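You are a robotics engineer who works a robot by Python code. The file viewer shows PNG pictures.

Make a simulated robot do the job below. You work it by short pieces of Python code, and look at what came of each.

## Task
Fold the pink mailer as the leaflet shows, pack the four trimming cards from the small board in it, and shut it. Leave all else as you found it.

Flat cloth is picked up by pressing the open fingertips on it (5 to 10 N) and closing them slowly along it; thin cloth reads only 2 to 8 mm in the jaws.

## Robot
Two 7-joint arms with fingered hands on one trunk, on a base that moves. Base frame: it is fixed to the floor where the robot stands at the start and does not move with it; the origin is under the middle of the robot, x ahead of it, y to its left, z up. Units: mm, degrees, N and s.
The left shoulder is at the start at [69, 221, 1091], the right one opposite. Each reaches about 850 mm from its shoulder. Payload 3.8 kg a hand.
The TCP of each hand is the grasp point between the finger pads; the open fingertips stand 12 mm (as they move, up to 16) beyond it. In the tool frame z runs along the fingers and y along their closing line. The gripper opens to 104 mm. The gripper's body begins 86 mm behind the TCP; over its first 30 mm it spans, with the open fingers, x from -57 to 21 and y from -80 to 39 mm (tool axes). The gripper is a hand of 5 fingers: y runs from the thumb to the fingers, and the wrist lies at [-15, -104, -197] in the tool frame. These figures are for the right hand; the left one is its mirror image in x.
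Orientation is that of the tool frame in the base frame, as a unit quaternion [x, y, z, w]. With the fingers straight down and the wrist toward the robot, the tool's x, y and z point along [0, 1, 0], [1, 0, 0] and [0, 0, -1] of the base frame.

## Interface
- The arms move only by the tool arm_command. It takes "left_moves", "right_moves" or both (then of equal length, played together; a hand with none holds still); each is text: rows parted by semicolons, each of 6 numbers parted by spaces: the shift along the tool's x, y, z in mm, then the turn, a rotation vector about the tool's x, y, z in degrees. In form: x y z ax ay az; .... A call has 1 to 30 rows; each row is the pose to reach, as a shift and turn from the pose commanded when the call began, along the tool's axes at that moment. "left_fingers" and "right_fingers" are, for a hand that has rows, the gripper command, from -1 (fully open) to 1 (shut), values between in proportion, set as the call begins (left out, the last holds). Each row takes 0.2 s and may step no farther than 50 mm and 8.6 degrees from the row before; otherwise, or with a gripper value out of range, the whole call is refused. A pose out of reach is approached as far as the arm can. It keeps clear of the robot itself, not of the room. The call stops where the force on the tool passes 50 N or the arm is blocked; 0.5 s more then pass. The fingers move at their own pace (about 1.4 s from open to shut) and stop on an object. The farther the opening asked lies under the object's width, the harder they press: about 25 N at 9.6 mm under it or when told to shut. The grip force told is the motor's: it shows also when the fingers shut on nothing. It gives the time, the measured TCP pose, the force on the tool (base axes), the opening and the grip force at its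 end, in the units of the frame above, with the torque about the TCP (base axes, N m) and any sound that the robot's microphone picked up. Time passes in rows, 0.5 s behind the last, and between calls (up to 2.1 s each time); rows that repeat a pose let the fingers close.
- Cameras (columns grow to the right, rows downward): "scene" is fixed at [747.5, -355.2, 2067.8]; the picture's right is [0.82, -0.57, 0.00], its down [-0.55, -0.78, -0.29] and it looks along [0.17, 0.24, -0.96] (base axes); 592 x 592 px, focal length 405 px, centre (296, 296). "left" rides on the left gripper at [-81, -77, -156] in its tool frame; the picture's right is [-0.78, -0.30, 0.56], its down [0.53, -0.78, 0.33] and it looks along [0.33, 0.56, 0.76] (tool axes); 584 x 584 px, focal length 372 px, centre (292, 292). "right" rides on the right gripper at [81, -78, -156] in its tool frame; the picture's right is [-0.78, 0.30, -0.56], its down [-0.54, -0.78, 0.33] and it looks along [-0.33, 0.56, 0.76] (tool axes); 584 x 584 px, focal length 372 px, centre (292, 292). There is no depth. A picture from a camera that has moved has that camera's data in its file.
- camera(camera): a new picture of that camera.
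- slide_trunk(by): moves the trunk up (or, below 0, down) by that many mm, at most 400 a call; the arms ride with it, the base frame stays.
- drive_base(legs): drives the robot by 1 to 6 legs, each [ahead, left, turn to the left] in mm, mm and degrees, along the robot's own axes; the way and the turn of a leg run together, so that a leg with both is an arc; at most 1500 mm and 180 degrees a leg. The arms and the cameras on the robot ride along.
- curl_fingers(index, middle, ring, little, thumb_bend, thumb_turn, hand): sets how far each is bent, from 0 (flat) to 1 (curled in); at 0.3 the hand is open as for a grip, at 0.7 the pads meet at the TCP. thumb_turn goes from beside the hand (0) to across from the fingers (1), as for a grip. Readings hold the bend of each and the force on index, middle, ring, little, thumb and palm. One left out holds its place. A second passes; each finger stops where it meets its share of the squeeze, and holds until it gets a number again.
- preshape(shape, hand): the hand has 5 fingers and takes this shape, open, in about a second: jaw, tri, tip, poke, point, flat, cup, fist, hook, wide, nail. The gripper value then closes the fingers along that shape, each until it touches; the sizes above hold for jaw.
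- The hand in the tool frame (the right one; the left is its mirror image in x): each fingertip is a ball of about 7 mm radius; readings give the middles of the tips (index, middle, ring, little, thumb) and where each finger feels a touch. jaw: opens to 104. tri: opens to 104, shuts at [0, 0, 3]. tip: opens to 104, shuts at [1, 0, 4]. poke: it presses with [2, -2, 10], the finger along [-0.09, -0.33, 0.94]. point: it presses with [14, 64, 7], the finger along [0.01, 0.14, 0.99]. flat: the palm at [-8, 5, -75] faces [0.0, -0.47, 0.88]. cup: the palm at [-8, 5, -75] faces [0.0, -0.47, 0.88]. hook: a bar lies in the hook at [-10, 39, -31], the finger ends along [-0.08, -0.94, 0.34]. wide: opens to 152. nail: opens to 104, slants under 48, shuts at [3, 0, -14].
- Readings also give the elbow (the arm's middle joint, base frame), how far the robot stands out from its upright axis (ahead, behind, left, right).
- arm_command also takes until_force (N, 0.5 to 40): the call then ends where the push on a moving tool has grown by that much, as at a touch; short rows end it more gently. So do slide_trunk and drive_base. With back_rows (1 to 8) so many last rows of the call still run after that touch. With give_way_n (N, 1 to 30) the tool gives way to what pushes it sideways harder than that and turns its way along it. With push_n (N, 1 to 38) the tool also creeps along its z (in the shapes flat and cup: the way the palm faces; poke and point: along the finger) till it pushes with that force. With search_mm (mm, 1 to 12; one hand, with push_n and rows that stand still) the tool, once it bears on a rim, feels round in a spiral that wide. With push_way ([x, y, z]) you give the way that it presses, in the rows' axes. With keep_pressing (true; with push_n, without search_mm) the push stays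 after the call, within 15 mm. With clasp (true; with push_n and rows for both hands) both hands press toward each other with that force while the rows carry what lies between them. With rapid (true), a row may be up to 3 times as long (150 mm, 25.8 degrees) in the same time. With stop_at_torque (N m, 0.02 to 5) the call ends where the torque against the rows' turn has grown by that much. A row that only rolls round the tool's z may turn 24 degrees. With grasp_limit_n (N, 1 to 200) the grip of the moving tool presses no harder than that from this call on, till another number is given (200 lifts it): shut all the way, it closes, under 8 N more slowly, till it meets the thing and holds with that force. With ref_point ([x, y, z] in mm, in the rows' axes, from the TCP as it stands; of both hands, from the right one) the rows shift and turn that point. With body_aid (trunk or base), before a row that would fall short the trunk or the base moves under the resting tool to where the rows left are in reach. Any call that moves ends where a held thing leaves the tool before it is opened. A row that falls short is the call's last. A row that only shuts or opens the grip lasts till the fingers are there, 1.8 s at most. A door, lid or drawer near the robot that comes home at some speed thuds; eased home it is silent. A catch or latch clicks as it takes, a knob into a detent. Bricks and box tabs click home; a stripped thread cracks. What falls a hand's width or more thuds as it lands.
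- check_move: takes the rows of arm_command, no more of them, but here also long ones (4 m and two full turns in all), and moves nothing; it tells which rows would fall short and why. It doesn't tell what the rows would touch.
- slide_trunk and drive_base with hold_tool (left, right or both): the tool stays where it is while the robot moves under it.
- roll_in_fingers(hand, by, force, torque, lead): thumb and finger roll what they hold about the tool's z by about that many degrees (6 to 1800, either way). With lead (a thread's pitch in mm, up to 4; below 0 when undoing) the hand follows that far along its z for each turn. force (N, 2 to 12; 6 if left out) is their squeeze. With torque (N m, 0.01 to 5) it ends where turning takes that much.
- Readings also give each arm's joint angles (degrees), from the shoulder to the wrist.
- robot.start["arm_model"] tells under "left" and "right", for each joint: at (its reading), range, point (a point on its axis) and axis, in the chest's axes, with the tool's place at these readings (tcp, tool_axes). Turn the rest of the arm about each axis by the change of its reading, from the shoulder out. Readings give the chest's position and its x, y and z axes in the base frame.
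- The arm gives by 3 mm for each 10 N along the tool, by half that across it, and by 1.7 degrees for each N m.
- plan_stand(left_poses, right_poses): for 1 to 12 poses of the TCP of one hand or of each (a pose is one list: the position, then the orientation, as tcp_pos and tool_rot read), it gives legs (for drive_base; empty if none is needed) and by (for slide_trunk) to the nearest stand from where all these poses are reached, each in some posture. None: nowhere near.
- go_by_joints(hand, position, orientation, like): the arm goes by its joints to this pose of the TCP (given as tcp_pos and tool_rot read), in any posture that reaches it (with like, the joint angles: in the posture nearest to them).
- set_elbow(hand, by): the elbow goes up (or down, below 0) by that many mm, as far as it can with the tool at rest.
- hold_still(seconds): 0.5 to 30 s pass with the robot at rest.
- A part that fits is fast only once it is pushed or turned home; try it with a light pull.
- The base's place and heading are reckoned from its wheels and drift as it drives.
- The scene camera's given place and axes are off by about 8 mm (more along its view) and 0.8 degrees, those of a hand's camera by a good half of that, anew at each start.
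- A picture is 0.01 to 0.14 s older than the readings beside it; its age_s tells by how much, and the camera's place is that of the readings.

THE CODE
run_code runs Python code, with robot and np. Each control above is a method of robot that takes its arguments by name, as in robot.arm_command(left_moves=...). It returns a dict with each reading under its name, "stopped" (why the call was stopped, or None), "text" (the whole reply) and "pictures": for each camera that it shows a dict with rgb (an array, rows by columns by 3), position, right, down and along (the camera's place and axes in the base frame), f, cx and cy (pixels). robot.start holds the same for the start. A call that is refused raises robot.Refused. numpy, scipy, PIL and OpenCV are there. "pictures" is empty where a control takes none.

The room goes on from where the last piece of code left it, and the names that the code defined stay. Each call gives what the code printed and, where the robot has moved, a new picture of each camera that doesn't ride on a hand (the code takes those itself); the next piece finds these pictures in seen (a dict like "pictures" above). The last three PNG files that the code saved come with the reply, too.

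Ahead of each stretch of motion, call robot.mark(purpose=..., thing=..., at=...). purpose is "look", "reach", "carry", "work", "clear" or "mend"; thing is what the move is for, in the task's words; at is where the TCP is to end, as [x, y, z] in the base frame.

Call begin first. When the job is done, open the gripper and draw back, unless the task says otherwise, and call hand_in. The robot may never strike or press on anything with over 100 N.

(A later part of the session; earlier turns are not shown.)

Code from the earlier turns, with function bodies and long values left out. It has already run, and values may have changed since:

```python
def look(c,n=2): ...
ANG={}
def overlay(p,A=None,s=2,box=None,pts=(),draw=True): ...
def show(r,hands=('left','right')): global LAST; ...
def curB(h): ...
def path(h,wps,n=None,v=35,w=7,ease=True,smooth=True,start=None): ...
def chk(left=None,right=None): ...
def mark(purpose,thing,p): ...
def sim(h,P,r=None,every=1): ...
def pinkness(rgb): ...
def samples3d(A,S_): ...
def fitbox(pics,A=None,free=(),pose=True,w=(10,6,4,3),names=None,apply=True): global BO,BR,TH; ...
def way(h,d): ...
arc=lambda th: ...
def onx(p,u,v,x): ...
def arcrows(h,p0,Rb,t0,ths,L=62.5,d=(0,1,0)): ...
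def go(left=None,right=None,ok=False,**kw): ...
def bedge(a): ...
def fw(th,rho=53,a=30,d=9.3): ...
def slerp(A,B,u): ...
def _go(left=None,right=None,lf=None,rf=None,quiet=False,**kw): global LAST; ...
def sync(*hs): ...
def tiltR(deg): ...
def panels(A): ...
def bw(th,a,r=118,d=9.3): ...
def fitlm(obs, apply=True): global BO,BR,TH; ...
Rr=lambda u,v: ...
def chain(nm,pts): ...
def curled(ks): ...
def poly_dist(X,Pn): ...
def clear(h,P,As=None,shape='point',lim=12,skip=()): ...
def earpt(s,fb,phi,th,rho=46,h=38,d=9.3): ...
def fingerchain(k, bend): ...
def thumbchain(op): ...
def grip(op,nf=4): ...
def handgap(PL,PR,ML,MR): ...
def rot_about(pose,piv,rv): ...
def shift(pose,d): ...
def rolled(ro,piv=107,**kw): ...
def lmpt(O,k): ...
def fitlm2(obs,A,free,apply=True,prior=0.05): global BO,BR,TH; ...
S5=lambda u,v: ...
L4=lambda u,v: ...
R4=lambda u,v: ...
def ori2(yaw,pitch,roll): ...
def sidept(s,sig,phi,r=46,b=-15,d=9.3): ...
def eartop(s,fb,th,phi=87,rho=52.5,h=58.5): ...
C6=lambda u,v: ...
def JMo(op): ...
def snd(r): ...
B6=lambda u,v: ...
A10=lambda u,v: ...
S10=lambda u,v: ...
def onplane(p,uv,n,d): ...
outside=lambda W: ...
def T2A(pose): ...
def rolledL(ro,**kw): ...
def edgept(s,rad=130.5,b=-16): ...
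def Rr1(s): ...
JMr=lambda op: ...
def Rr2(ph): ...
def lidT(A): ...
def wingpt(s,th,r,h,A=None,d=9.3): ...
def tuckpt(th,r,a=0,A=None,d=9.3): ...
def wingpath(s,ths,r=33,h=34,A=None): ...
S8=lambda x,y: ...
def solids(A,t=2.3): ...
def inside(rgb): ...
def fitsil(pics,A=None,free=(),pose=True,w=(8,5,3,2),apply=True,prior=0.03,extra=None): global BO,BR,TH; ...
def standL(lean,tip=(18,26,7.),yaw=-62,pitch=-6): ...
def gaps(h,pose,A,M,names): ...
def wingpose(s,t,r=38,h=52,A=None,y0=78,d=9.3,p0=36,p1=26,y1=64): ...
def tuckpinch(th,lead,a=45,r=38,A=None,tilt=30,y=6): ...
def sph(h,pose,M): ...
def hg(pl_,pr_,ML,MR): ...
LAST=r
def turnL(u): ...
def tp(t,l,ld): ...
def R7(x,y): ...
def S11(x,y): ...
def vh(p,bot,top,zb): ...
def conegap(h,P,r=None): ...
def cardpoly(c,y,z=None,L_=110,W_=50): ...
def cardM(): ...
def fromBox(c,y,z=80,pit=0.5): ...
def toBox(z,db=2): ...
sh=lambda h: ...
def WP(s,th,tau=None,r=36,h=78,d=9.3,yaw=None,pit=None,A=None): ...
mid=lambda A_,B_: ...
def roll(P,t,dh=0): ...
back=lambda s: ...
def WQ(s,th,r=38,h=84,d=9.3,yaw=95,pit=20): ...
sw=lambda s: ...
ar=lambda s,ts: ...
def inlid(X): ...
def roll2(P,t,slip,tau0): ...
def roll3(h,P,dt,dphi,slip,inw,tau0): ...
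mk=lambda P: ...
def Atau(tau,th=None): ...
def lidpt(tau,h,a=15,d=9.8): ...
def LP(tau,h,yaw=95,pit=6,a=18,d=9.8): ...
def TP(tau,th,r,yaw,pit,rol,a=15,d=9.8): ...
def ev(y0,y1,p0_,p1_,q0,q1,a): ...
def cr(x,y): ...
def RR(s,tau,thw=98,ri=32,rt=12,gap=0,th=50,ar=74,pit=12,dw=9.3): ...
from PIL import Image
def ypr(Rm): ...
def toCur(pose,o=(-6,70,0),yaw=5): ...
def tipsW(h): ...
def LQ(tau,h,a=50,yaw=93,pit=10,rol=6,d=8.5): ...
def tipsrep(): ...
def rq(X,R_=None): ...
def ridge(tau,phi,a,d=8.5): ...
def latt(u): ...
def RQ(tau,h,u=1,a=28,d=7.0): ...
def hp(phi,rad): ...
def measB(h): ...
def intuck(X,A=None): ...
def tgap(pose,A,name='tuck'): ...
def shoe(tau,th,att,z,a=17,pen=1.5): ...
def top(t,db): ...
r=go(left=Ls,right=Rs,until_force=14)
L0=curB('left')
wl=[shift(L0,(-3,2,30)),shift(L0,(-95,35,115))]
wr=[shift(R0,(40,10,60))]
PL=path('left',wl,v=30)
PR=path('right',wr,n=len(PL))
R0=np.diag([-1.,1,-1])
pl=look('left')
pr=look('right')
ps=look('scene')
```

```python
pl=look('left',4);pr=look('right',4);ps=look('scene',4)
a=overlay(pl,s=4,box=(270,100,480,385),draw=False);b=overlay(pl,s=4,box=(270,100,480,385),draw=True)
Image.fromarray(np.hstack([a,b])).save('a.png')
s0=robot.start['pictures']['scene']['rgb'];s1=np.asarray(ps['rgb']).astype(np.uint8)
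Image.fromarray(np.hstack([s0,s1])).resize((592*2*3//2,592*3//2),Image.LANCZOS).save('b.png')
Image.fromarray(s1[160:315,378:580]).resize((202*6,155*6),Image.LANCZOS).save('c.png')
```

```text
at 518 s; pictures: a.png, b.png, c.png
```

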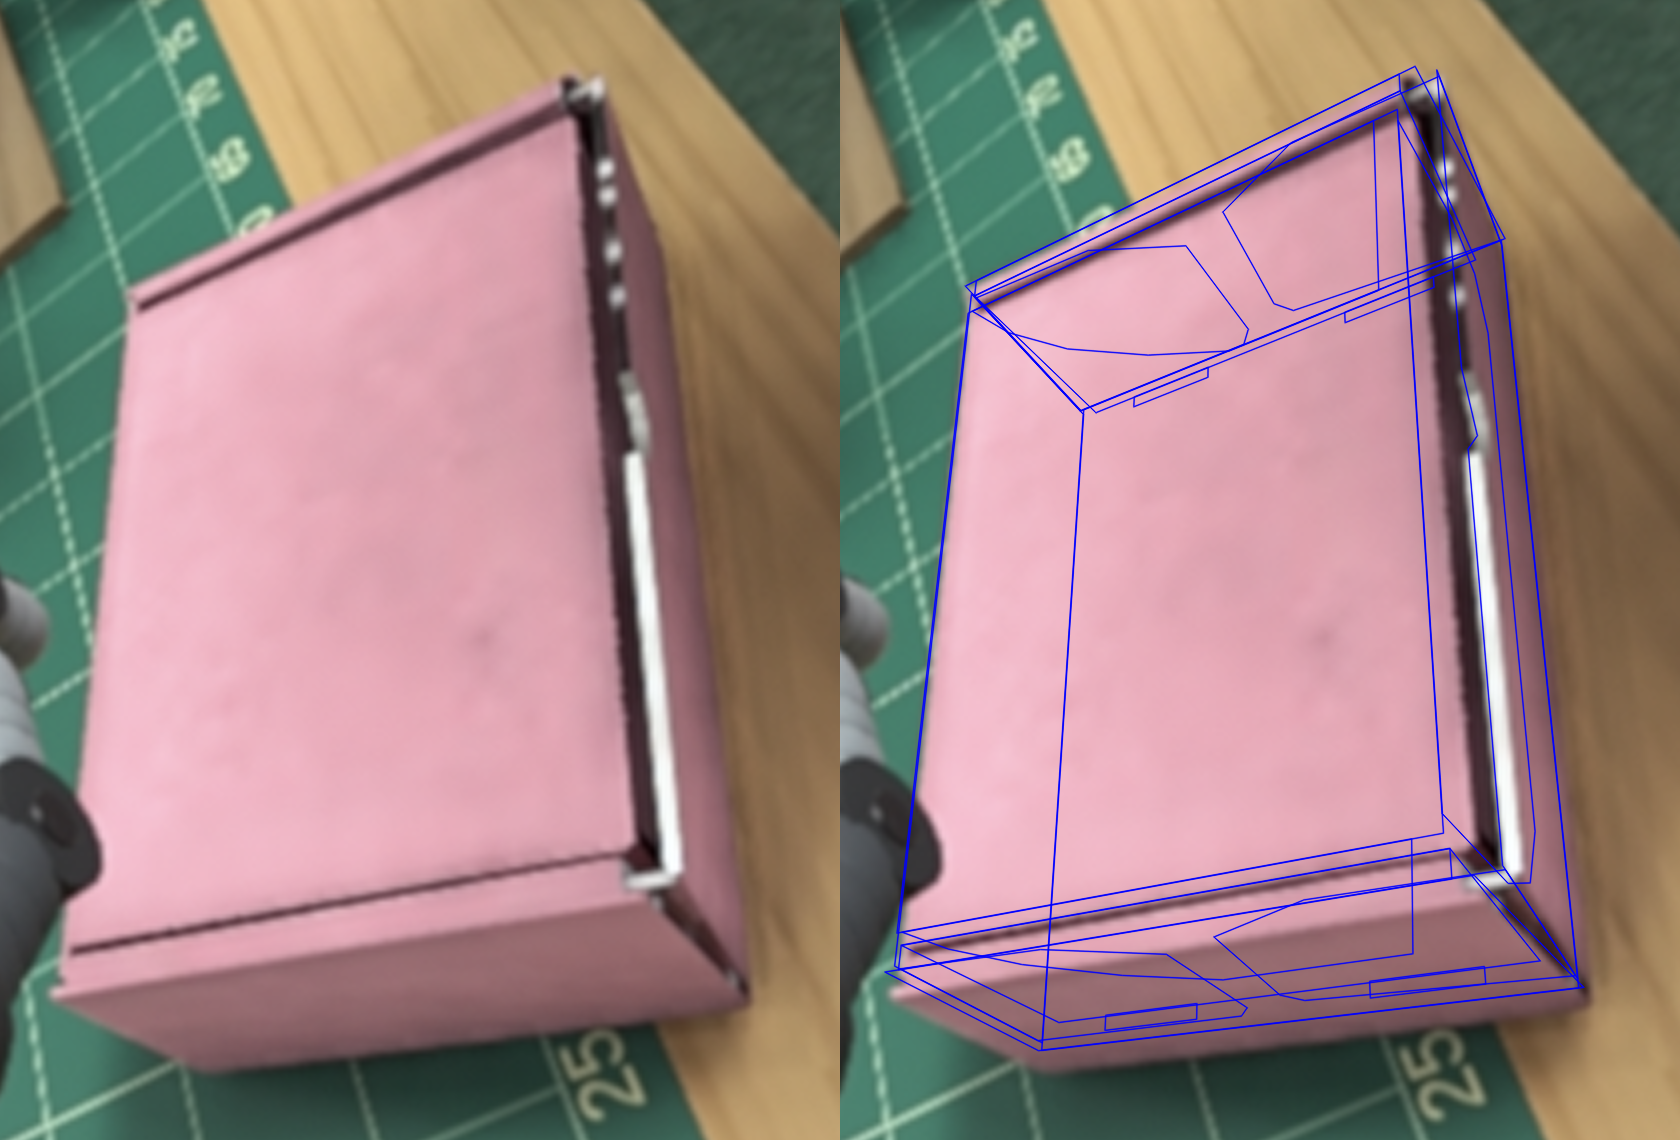

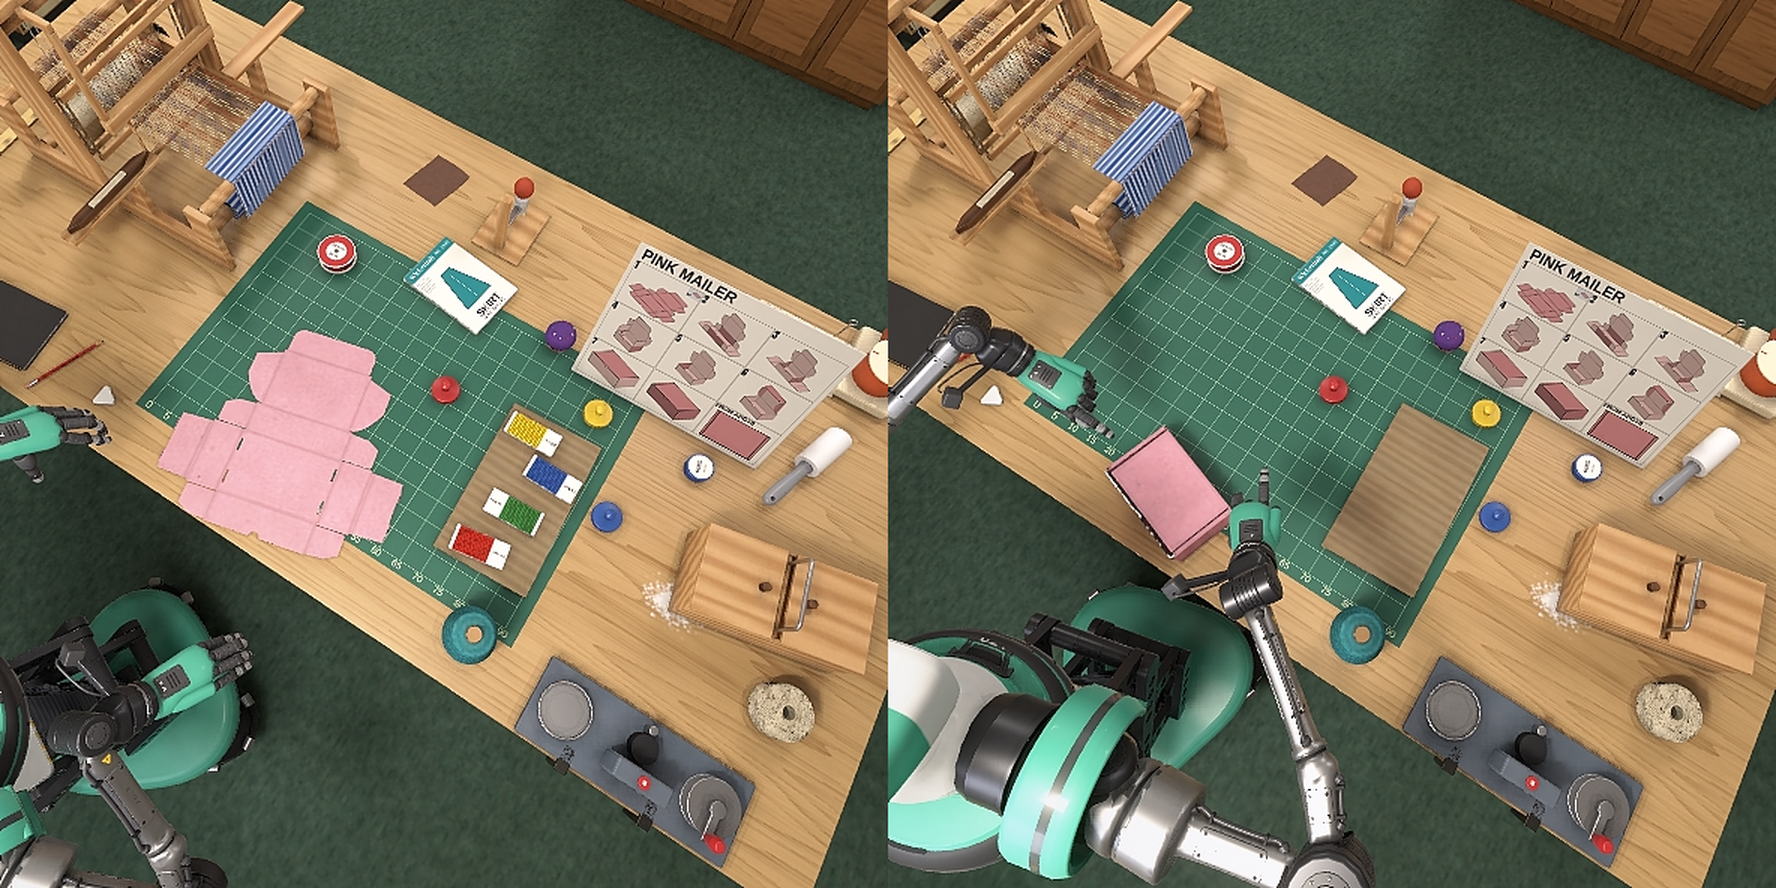

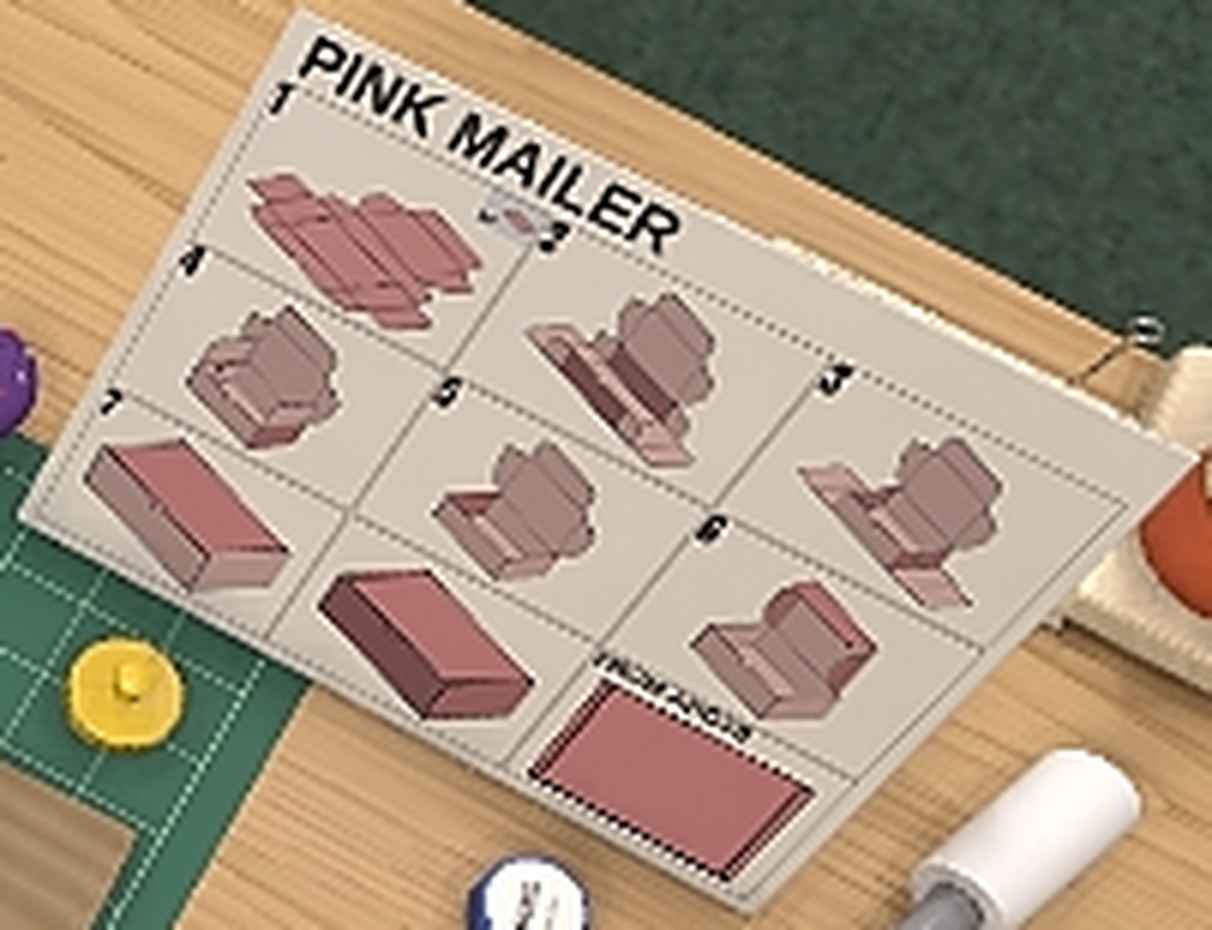

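```python
mark('clear','pink mailer',curB('left')[0])
r=robot.preshape(shape='jaw',hand='left');print(r['stopped'],r['left_opening'])
mark('clear','pink mailer',curB('right')[0])
r=robot.preshape(shape='jaw',hand='right');print(r['stopped'],r['right_opening'])
print(r['text'][:900])
pl=look('left');pr=look('right');ps=look('scene')
Image.fromarray(np.hstack([overlay(pl,s=1.6,draw=False),overlay(pr,s=1.6,draw=False)])).save('a.png')
Image.fromarray(overlay(ps,s=7,box=(110,250,280,400),draw=False)).save('b.png')
```

```text
None 92.8
None 98.4
time_s: 520.3
left_tcp_pos: [629.3, 197.7, 1054.9]
left_tool_rot: [0.969, 0.241, 0.032, 0.051]
left_wrist_force: [-0.3, -0.2, -0.3]
left_wrist_torque: [0.04, -0.02, 0.01]
left_opening: 96.0
left_gripper_force: 0.0
left_shape: jaw
left_bend: [0.31, 0.3, 0.3, 0.31, 0.33, 0.97]
left_finger forces: [0.1, 0.0, 0.0, 0.0, 0.0, 0.0]
left_fingertips: [[-6.1, 57.8, 2.2], [11.1, 59.1, 4.2], [28.0, 59.2, 0.2], [42.9, 56.6, -19.1], [-0.5, -58.5, 1.2]]
left_joint angles: [57.9, 35.3, -42.1, 88.6, 96.2, -87.7, -56.9]
left_elbow: [270.0, 283.0, 1130.0]
right_tcp_pos: [746.8, -152.3, 1074.6]
right_tool_rot: [0.252, 0.968, 0.001, 0.0]
right_wrist_force: [0.6, 0.5, -0.6]
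right_wrist_torque: [0.0, -0.01, 0.01]
right_opening: 98.4
right_gripper_force: 0.1
right_shape: jaw
right_bend: [0.3, 0.33, 0.27, 0.4, 0.32, 0.96]
right_finger forces: [0.0, 0.0, 0.0, 0.0, 0.0, 0.0]
right_fingertips: [[7.1, 59.2, 3.5], [-
at 521 s; pictures: scene, a.png, b.png
```

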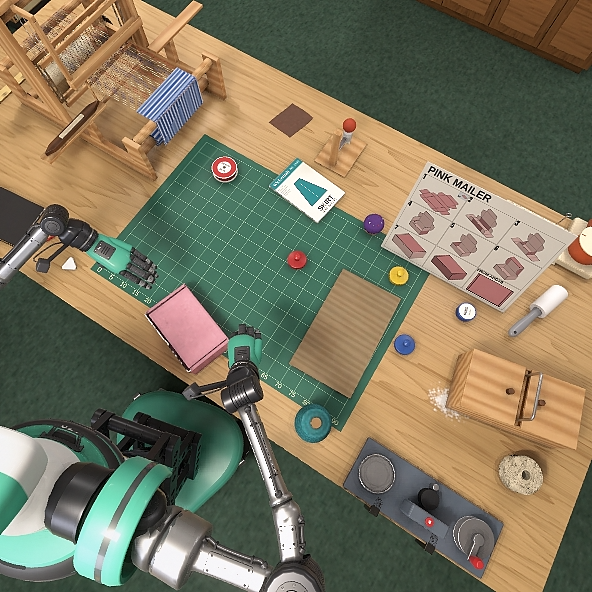

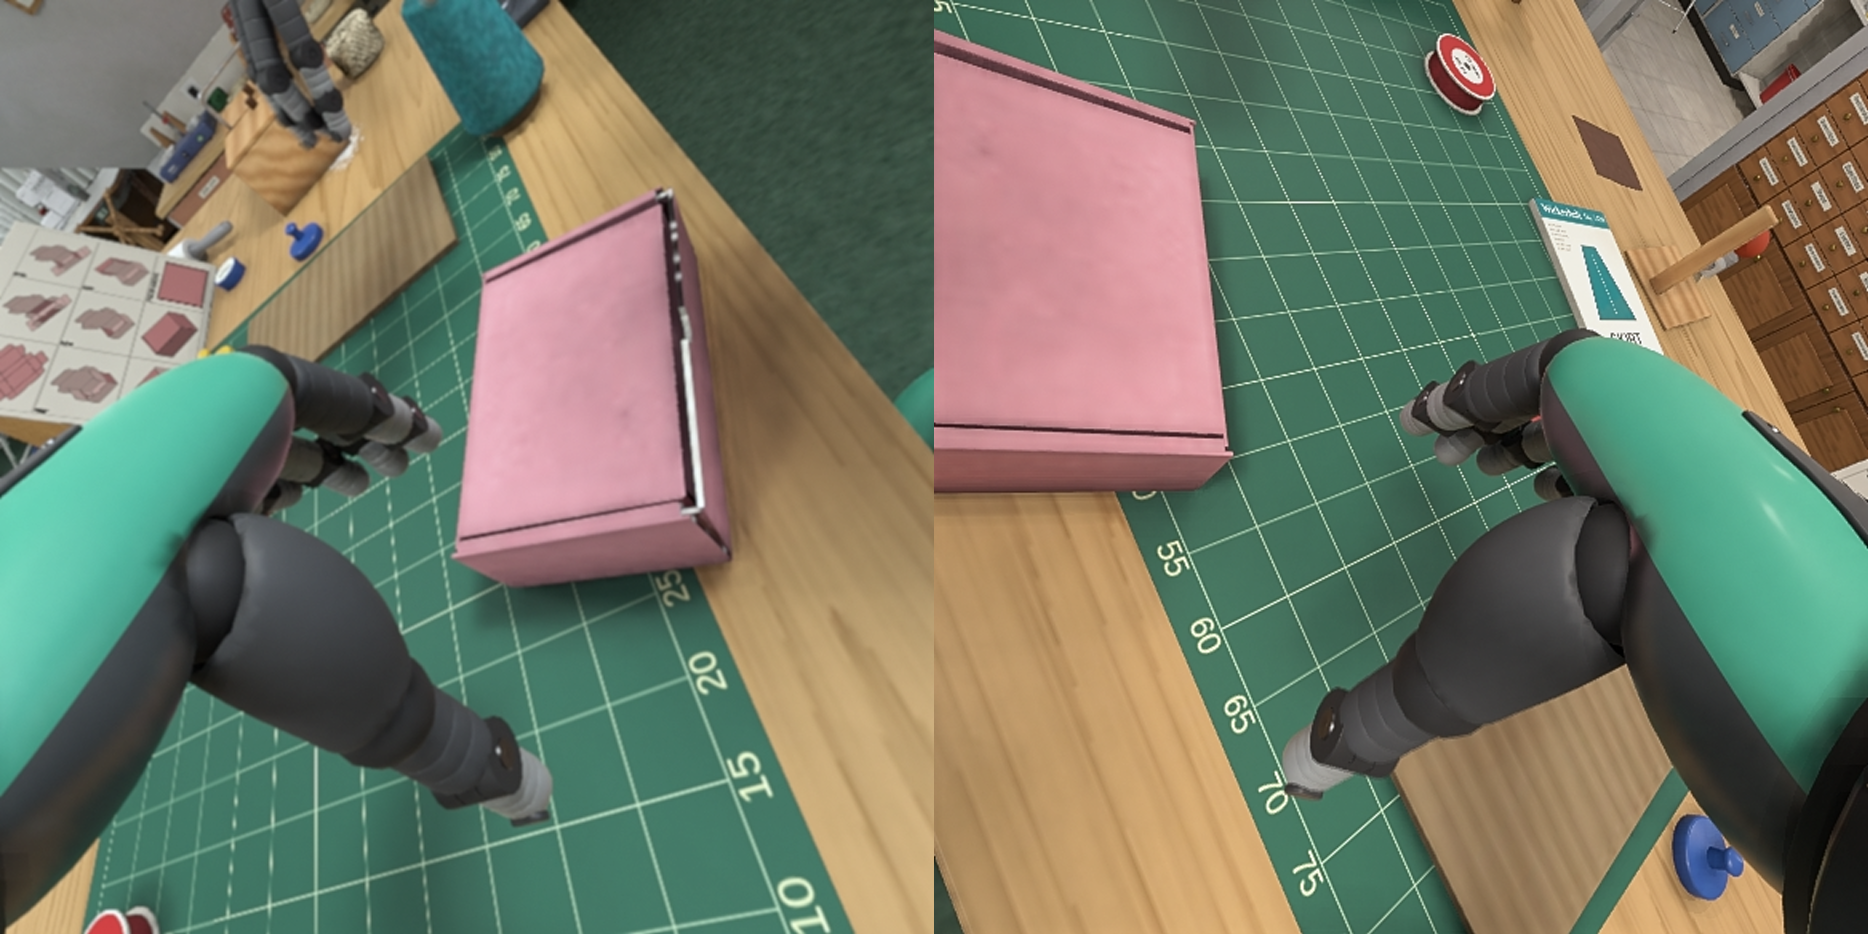

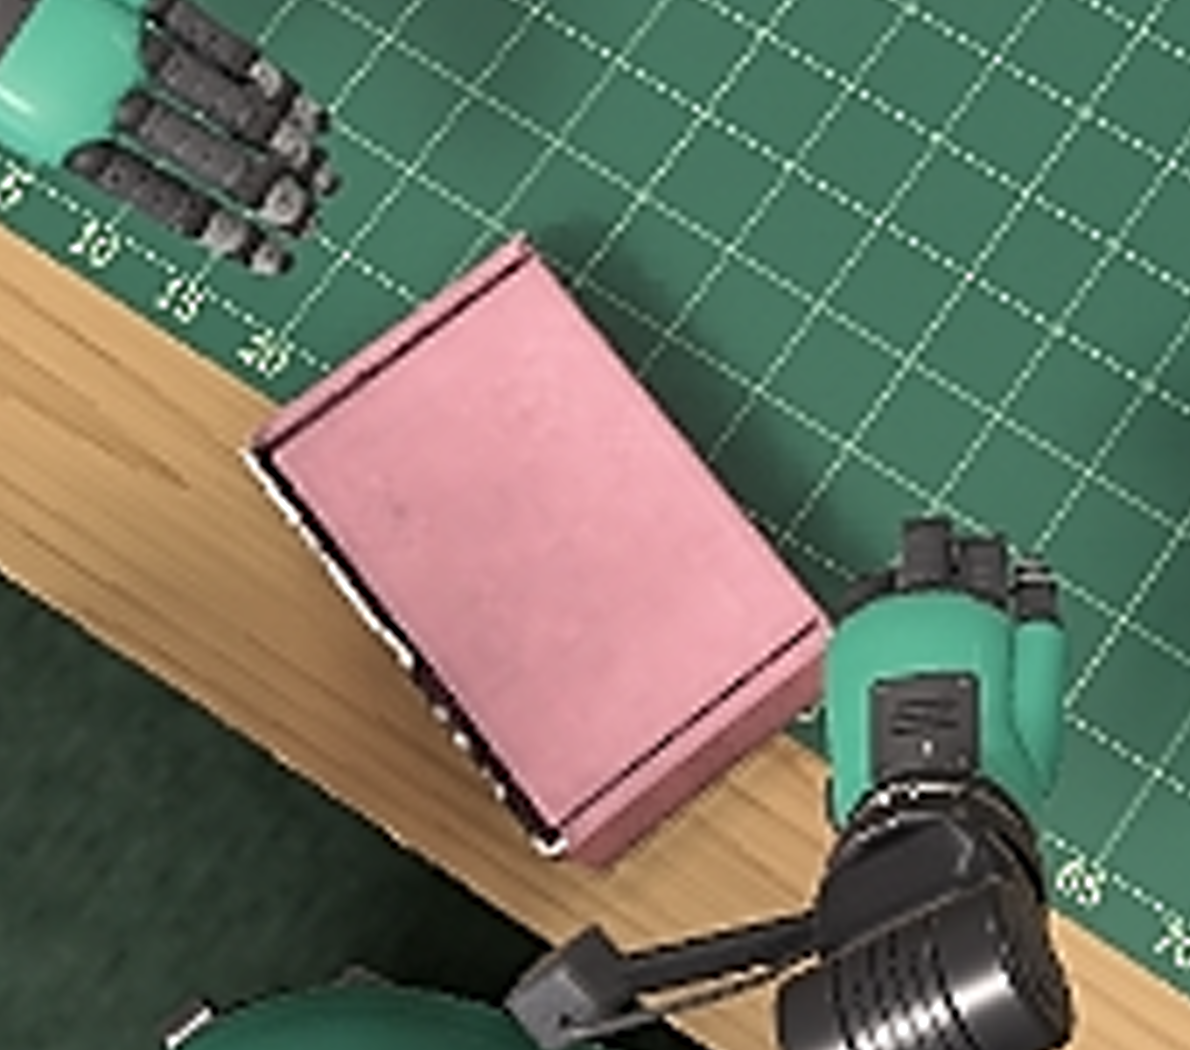

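Request:
hand_in()

```text
Handed in.
```

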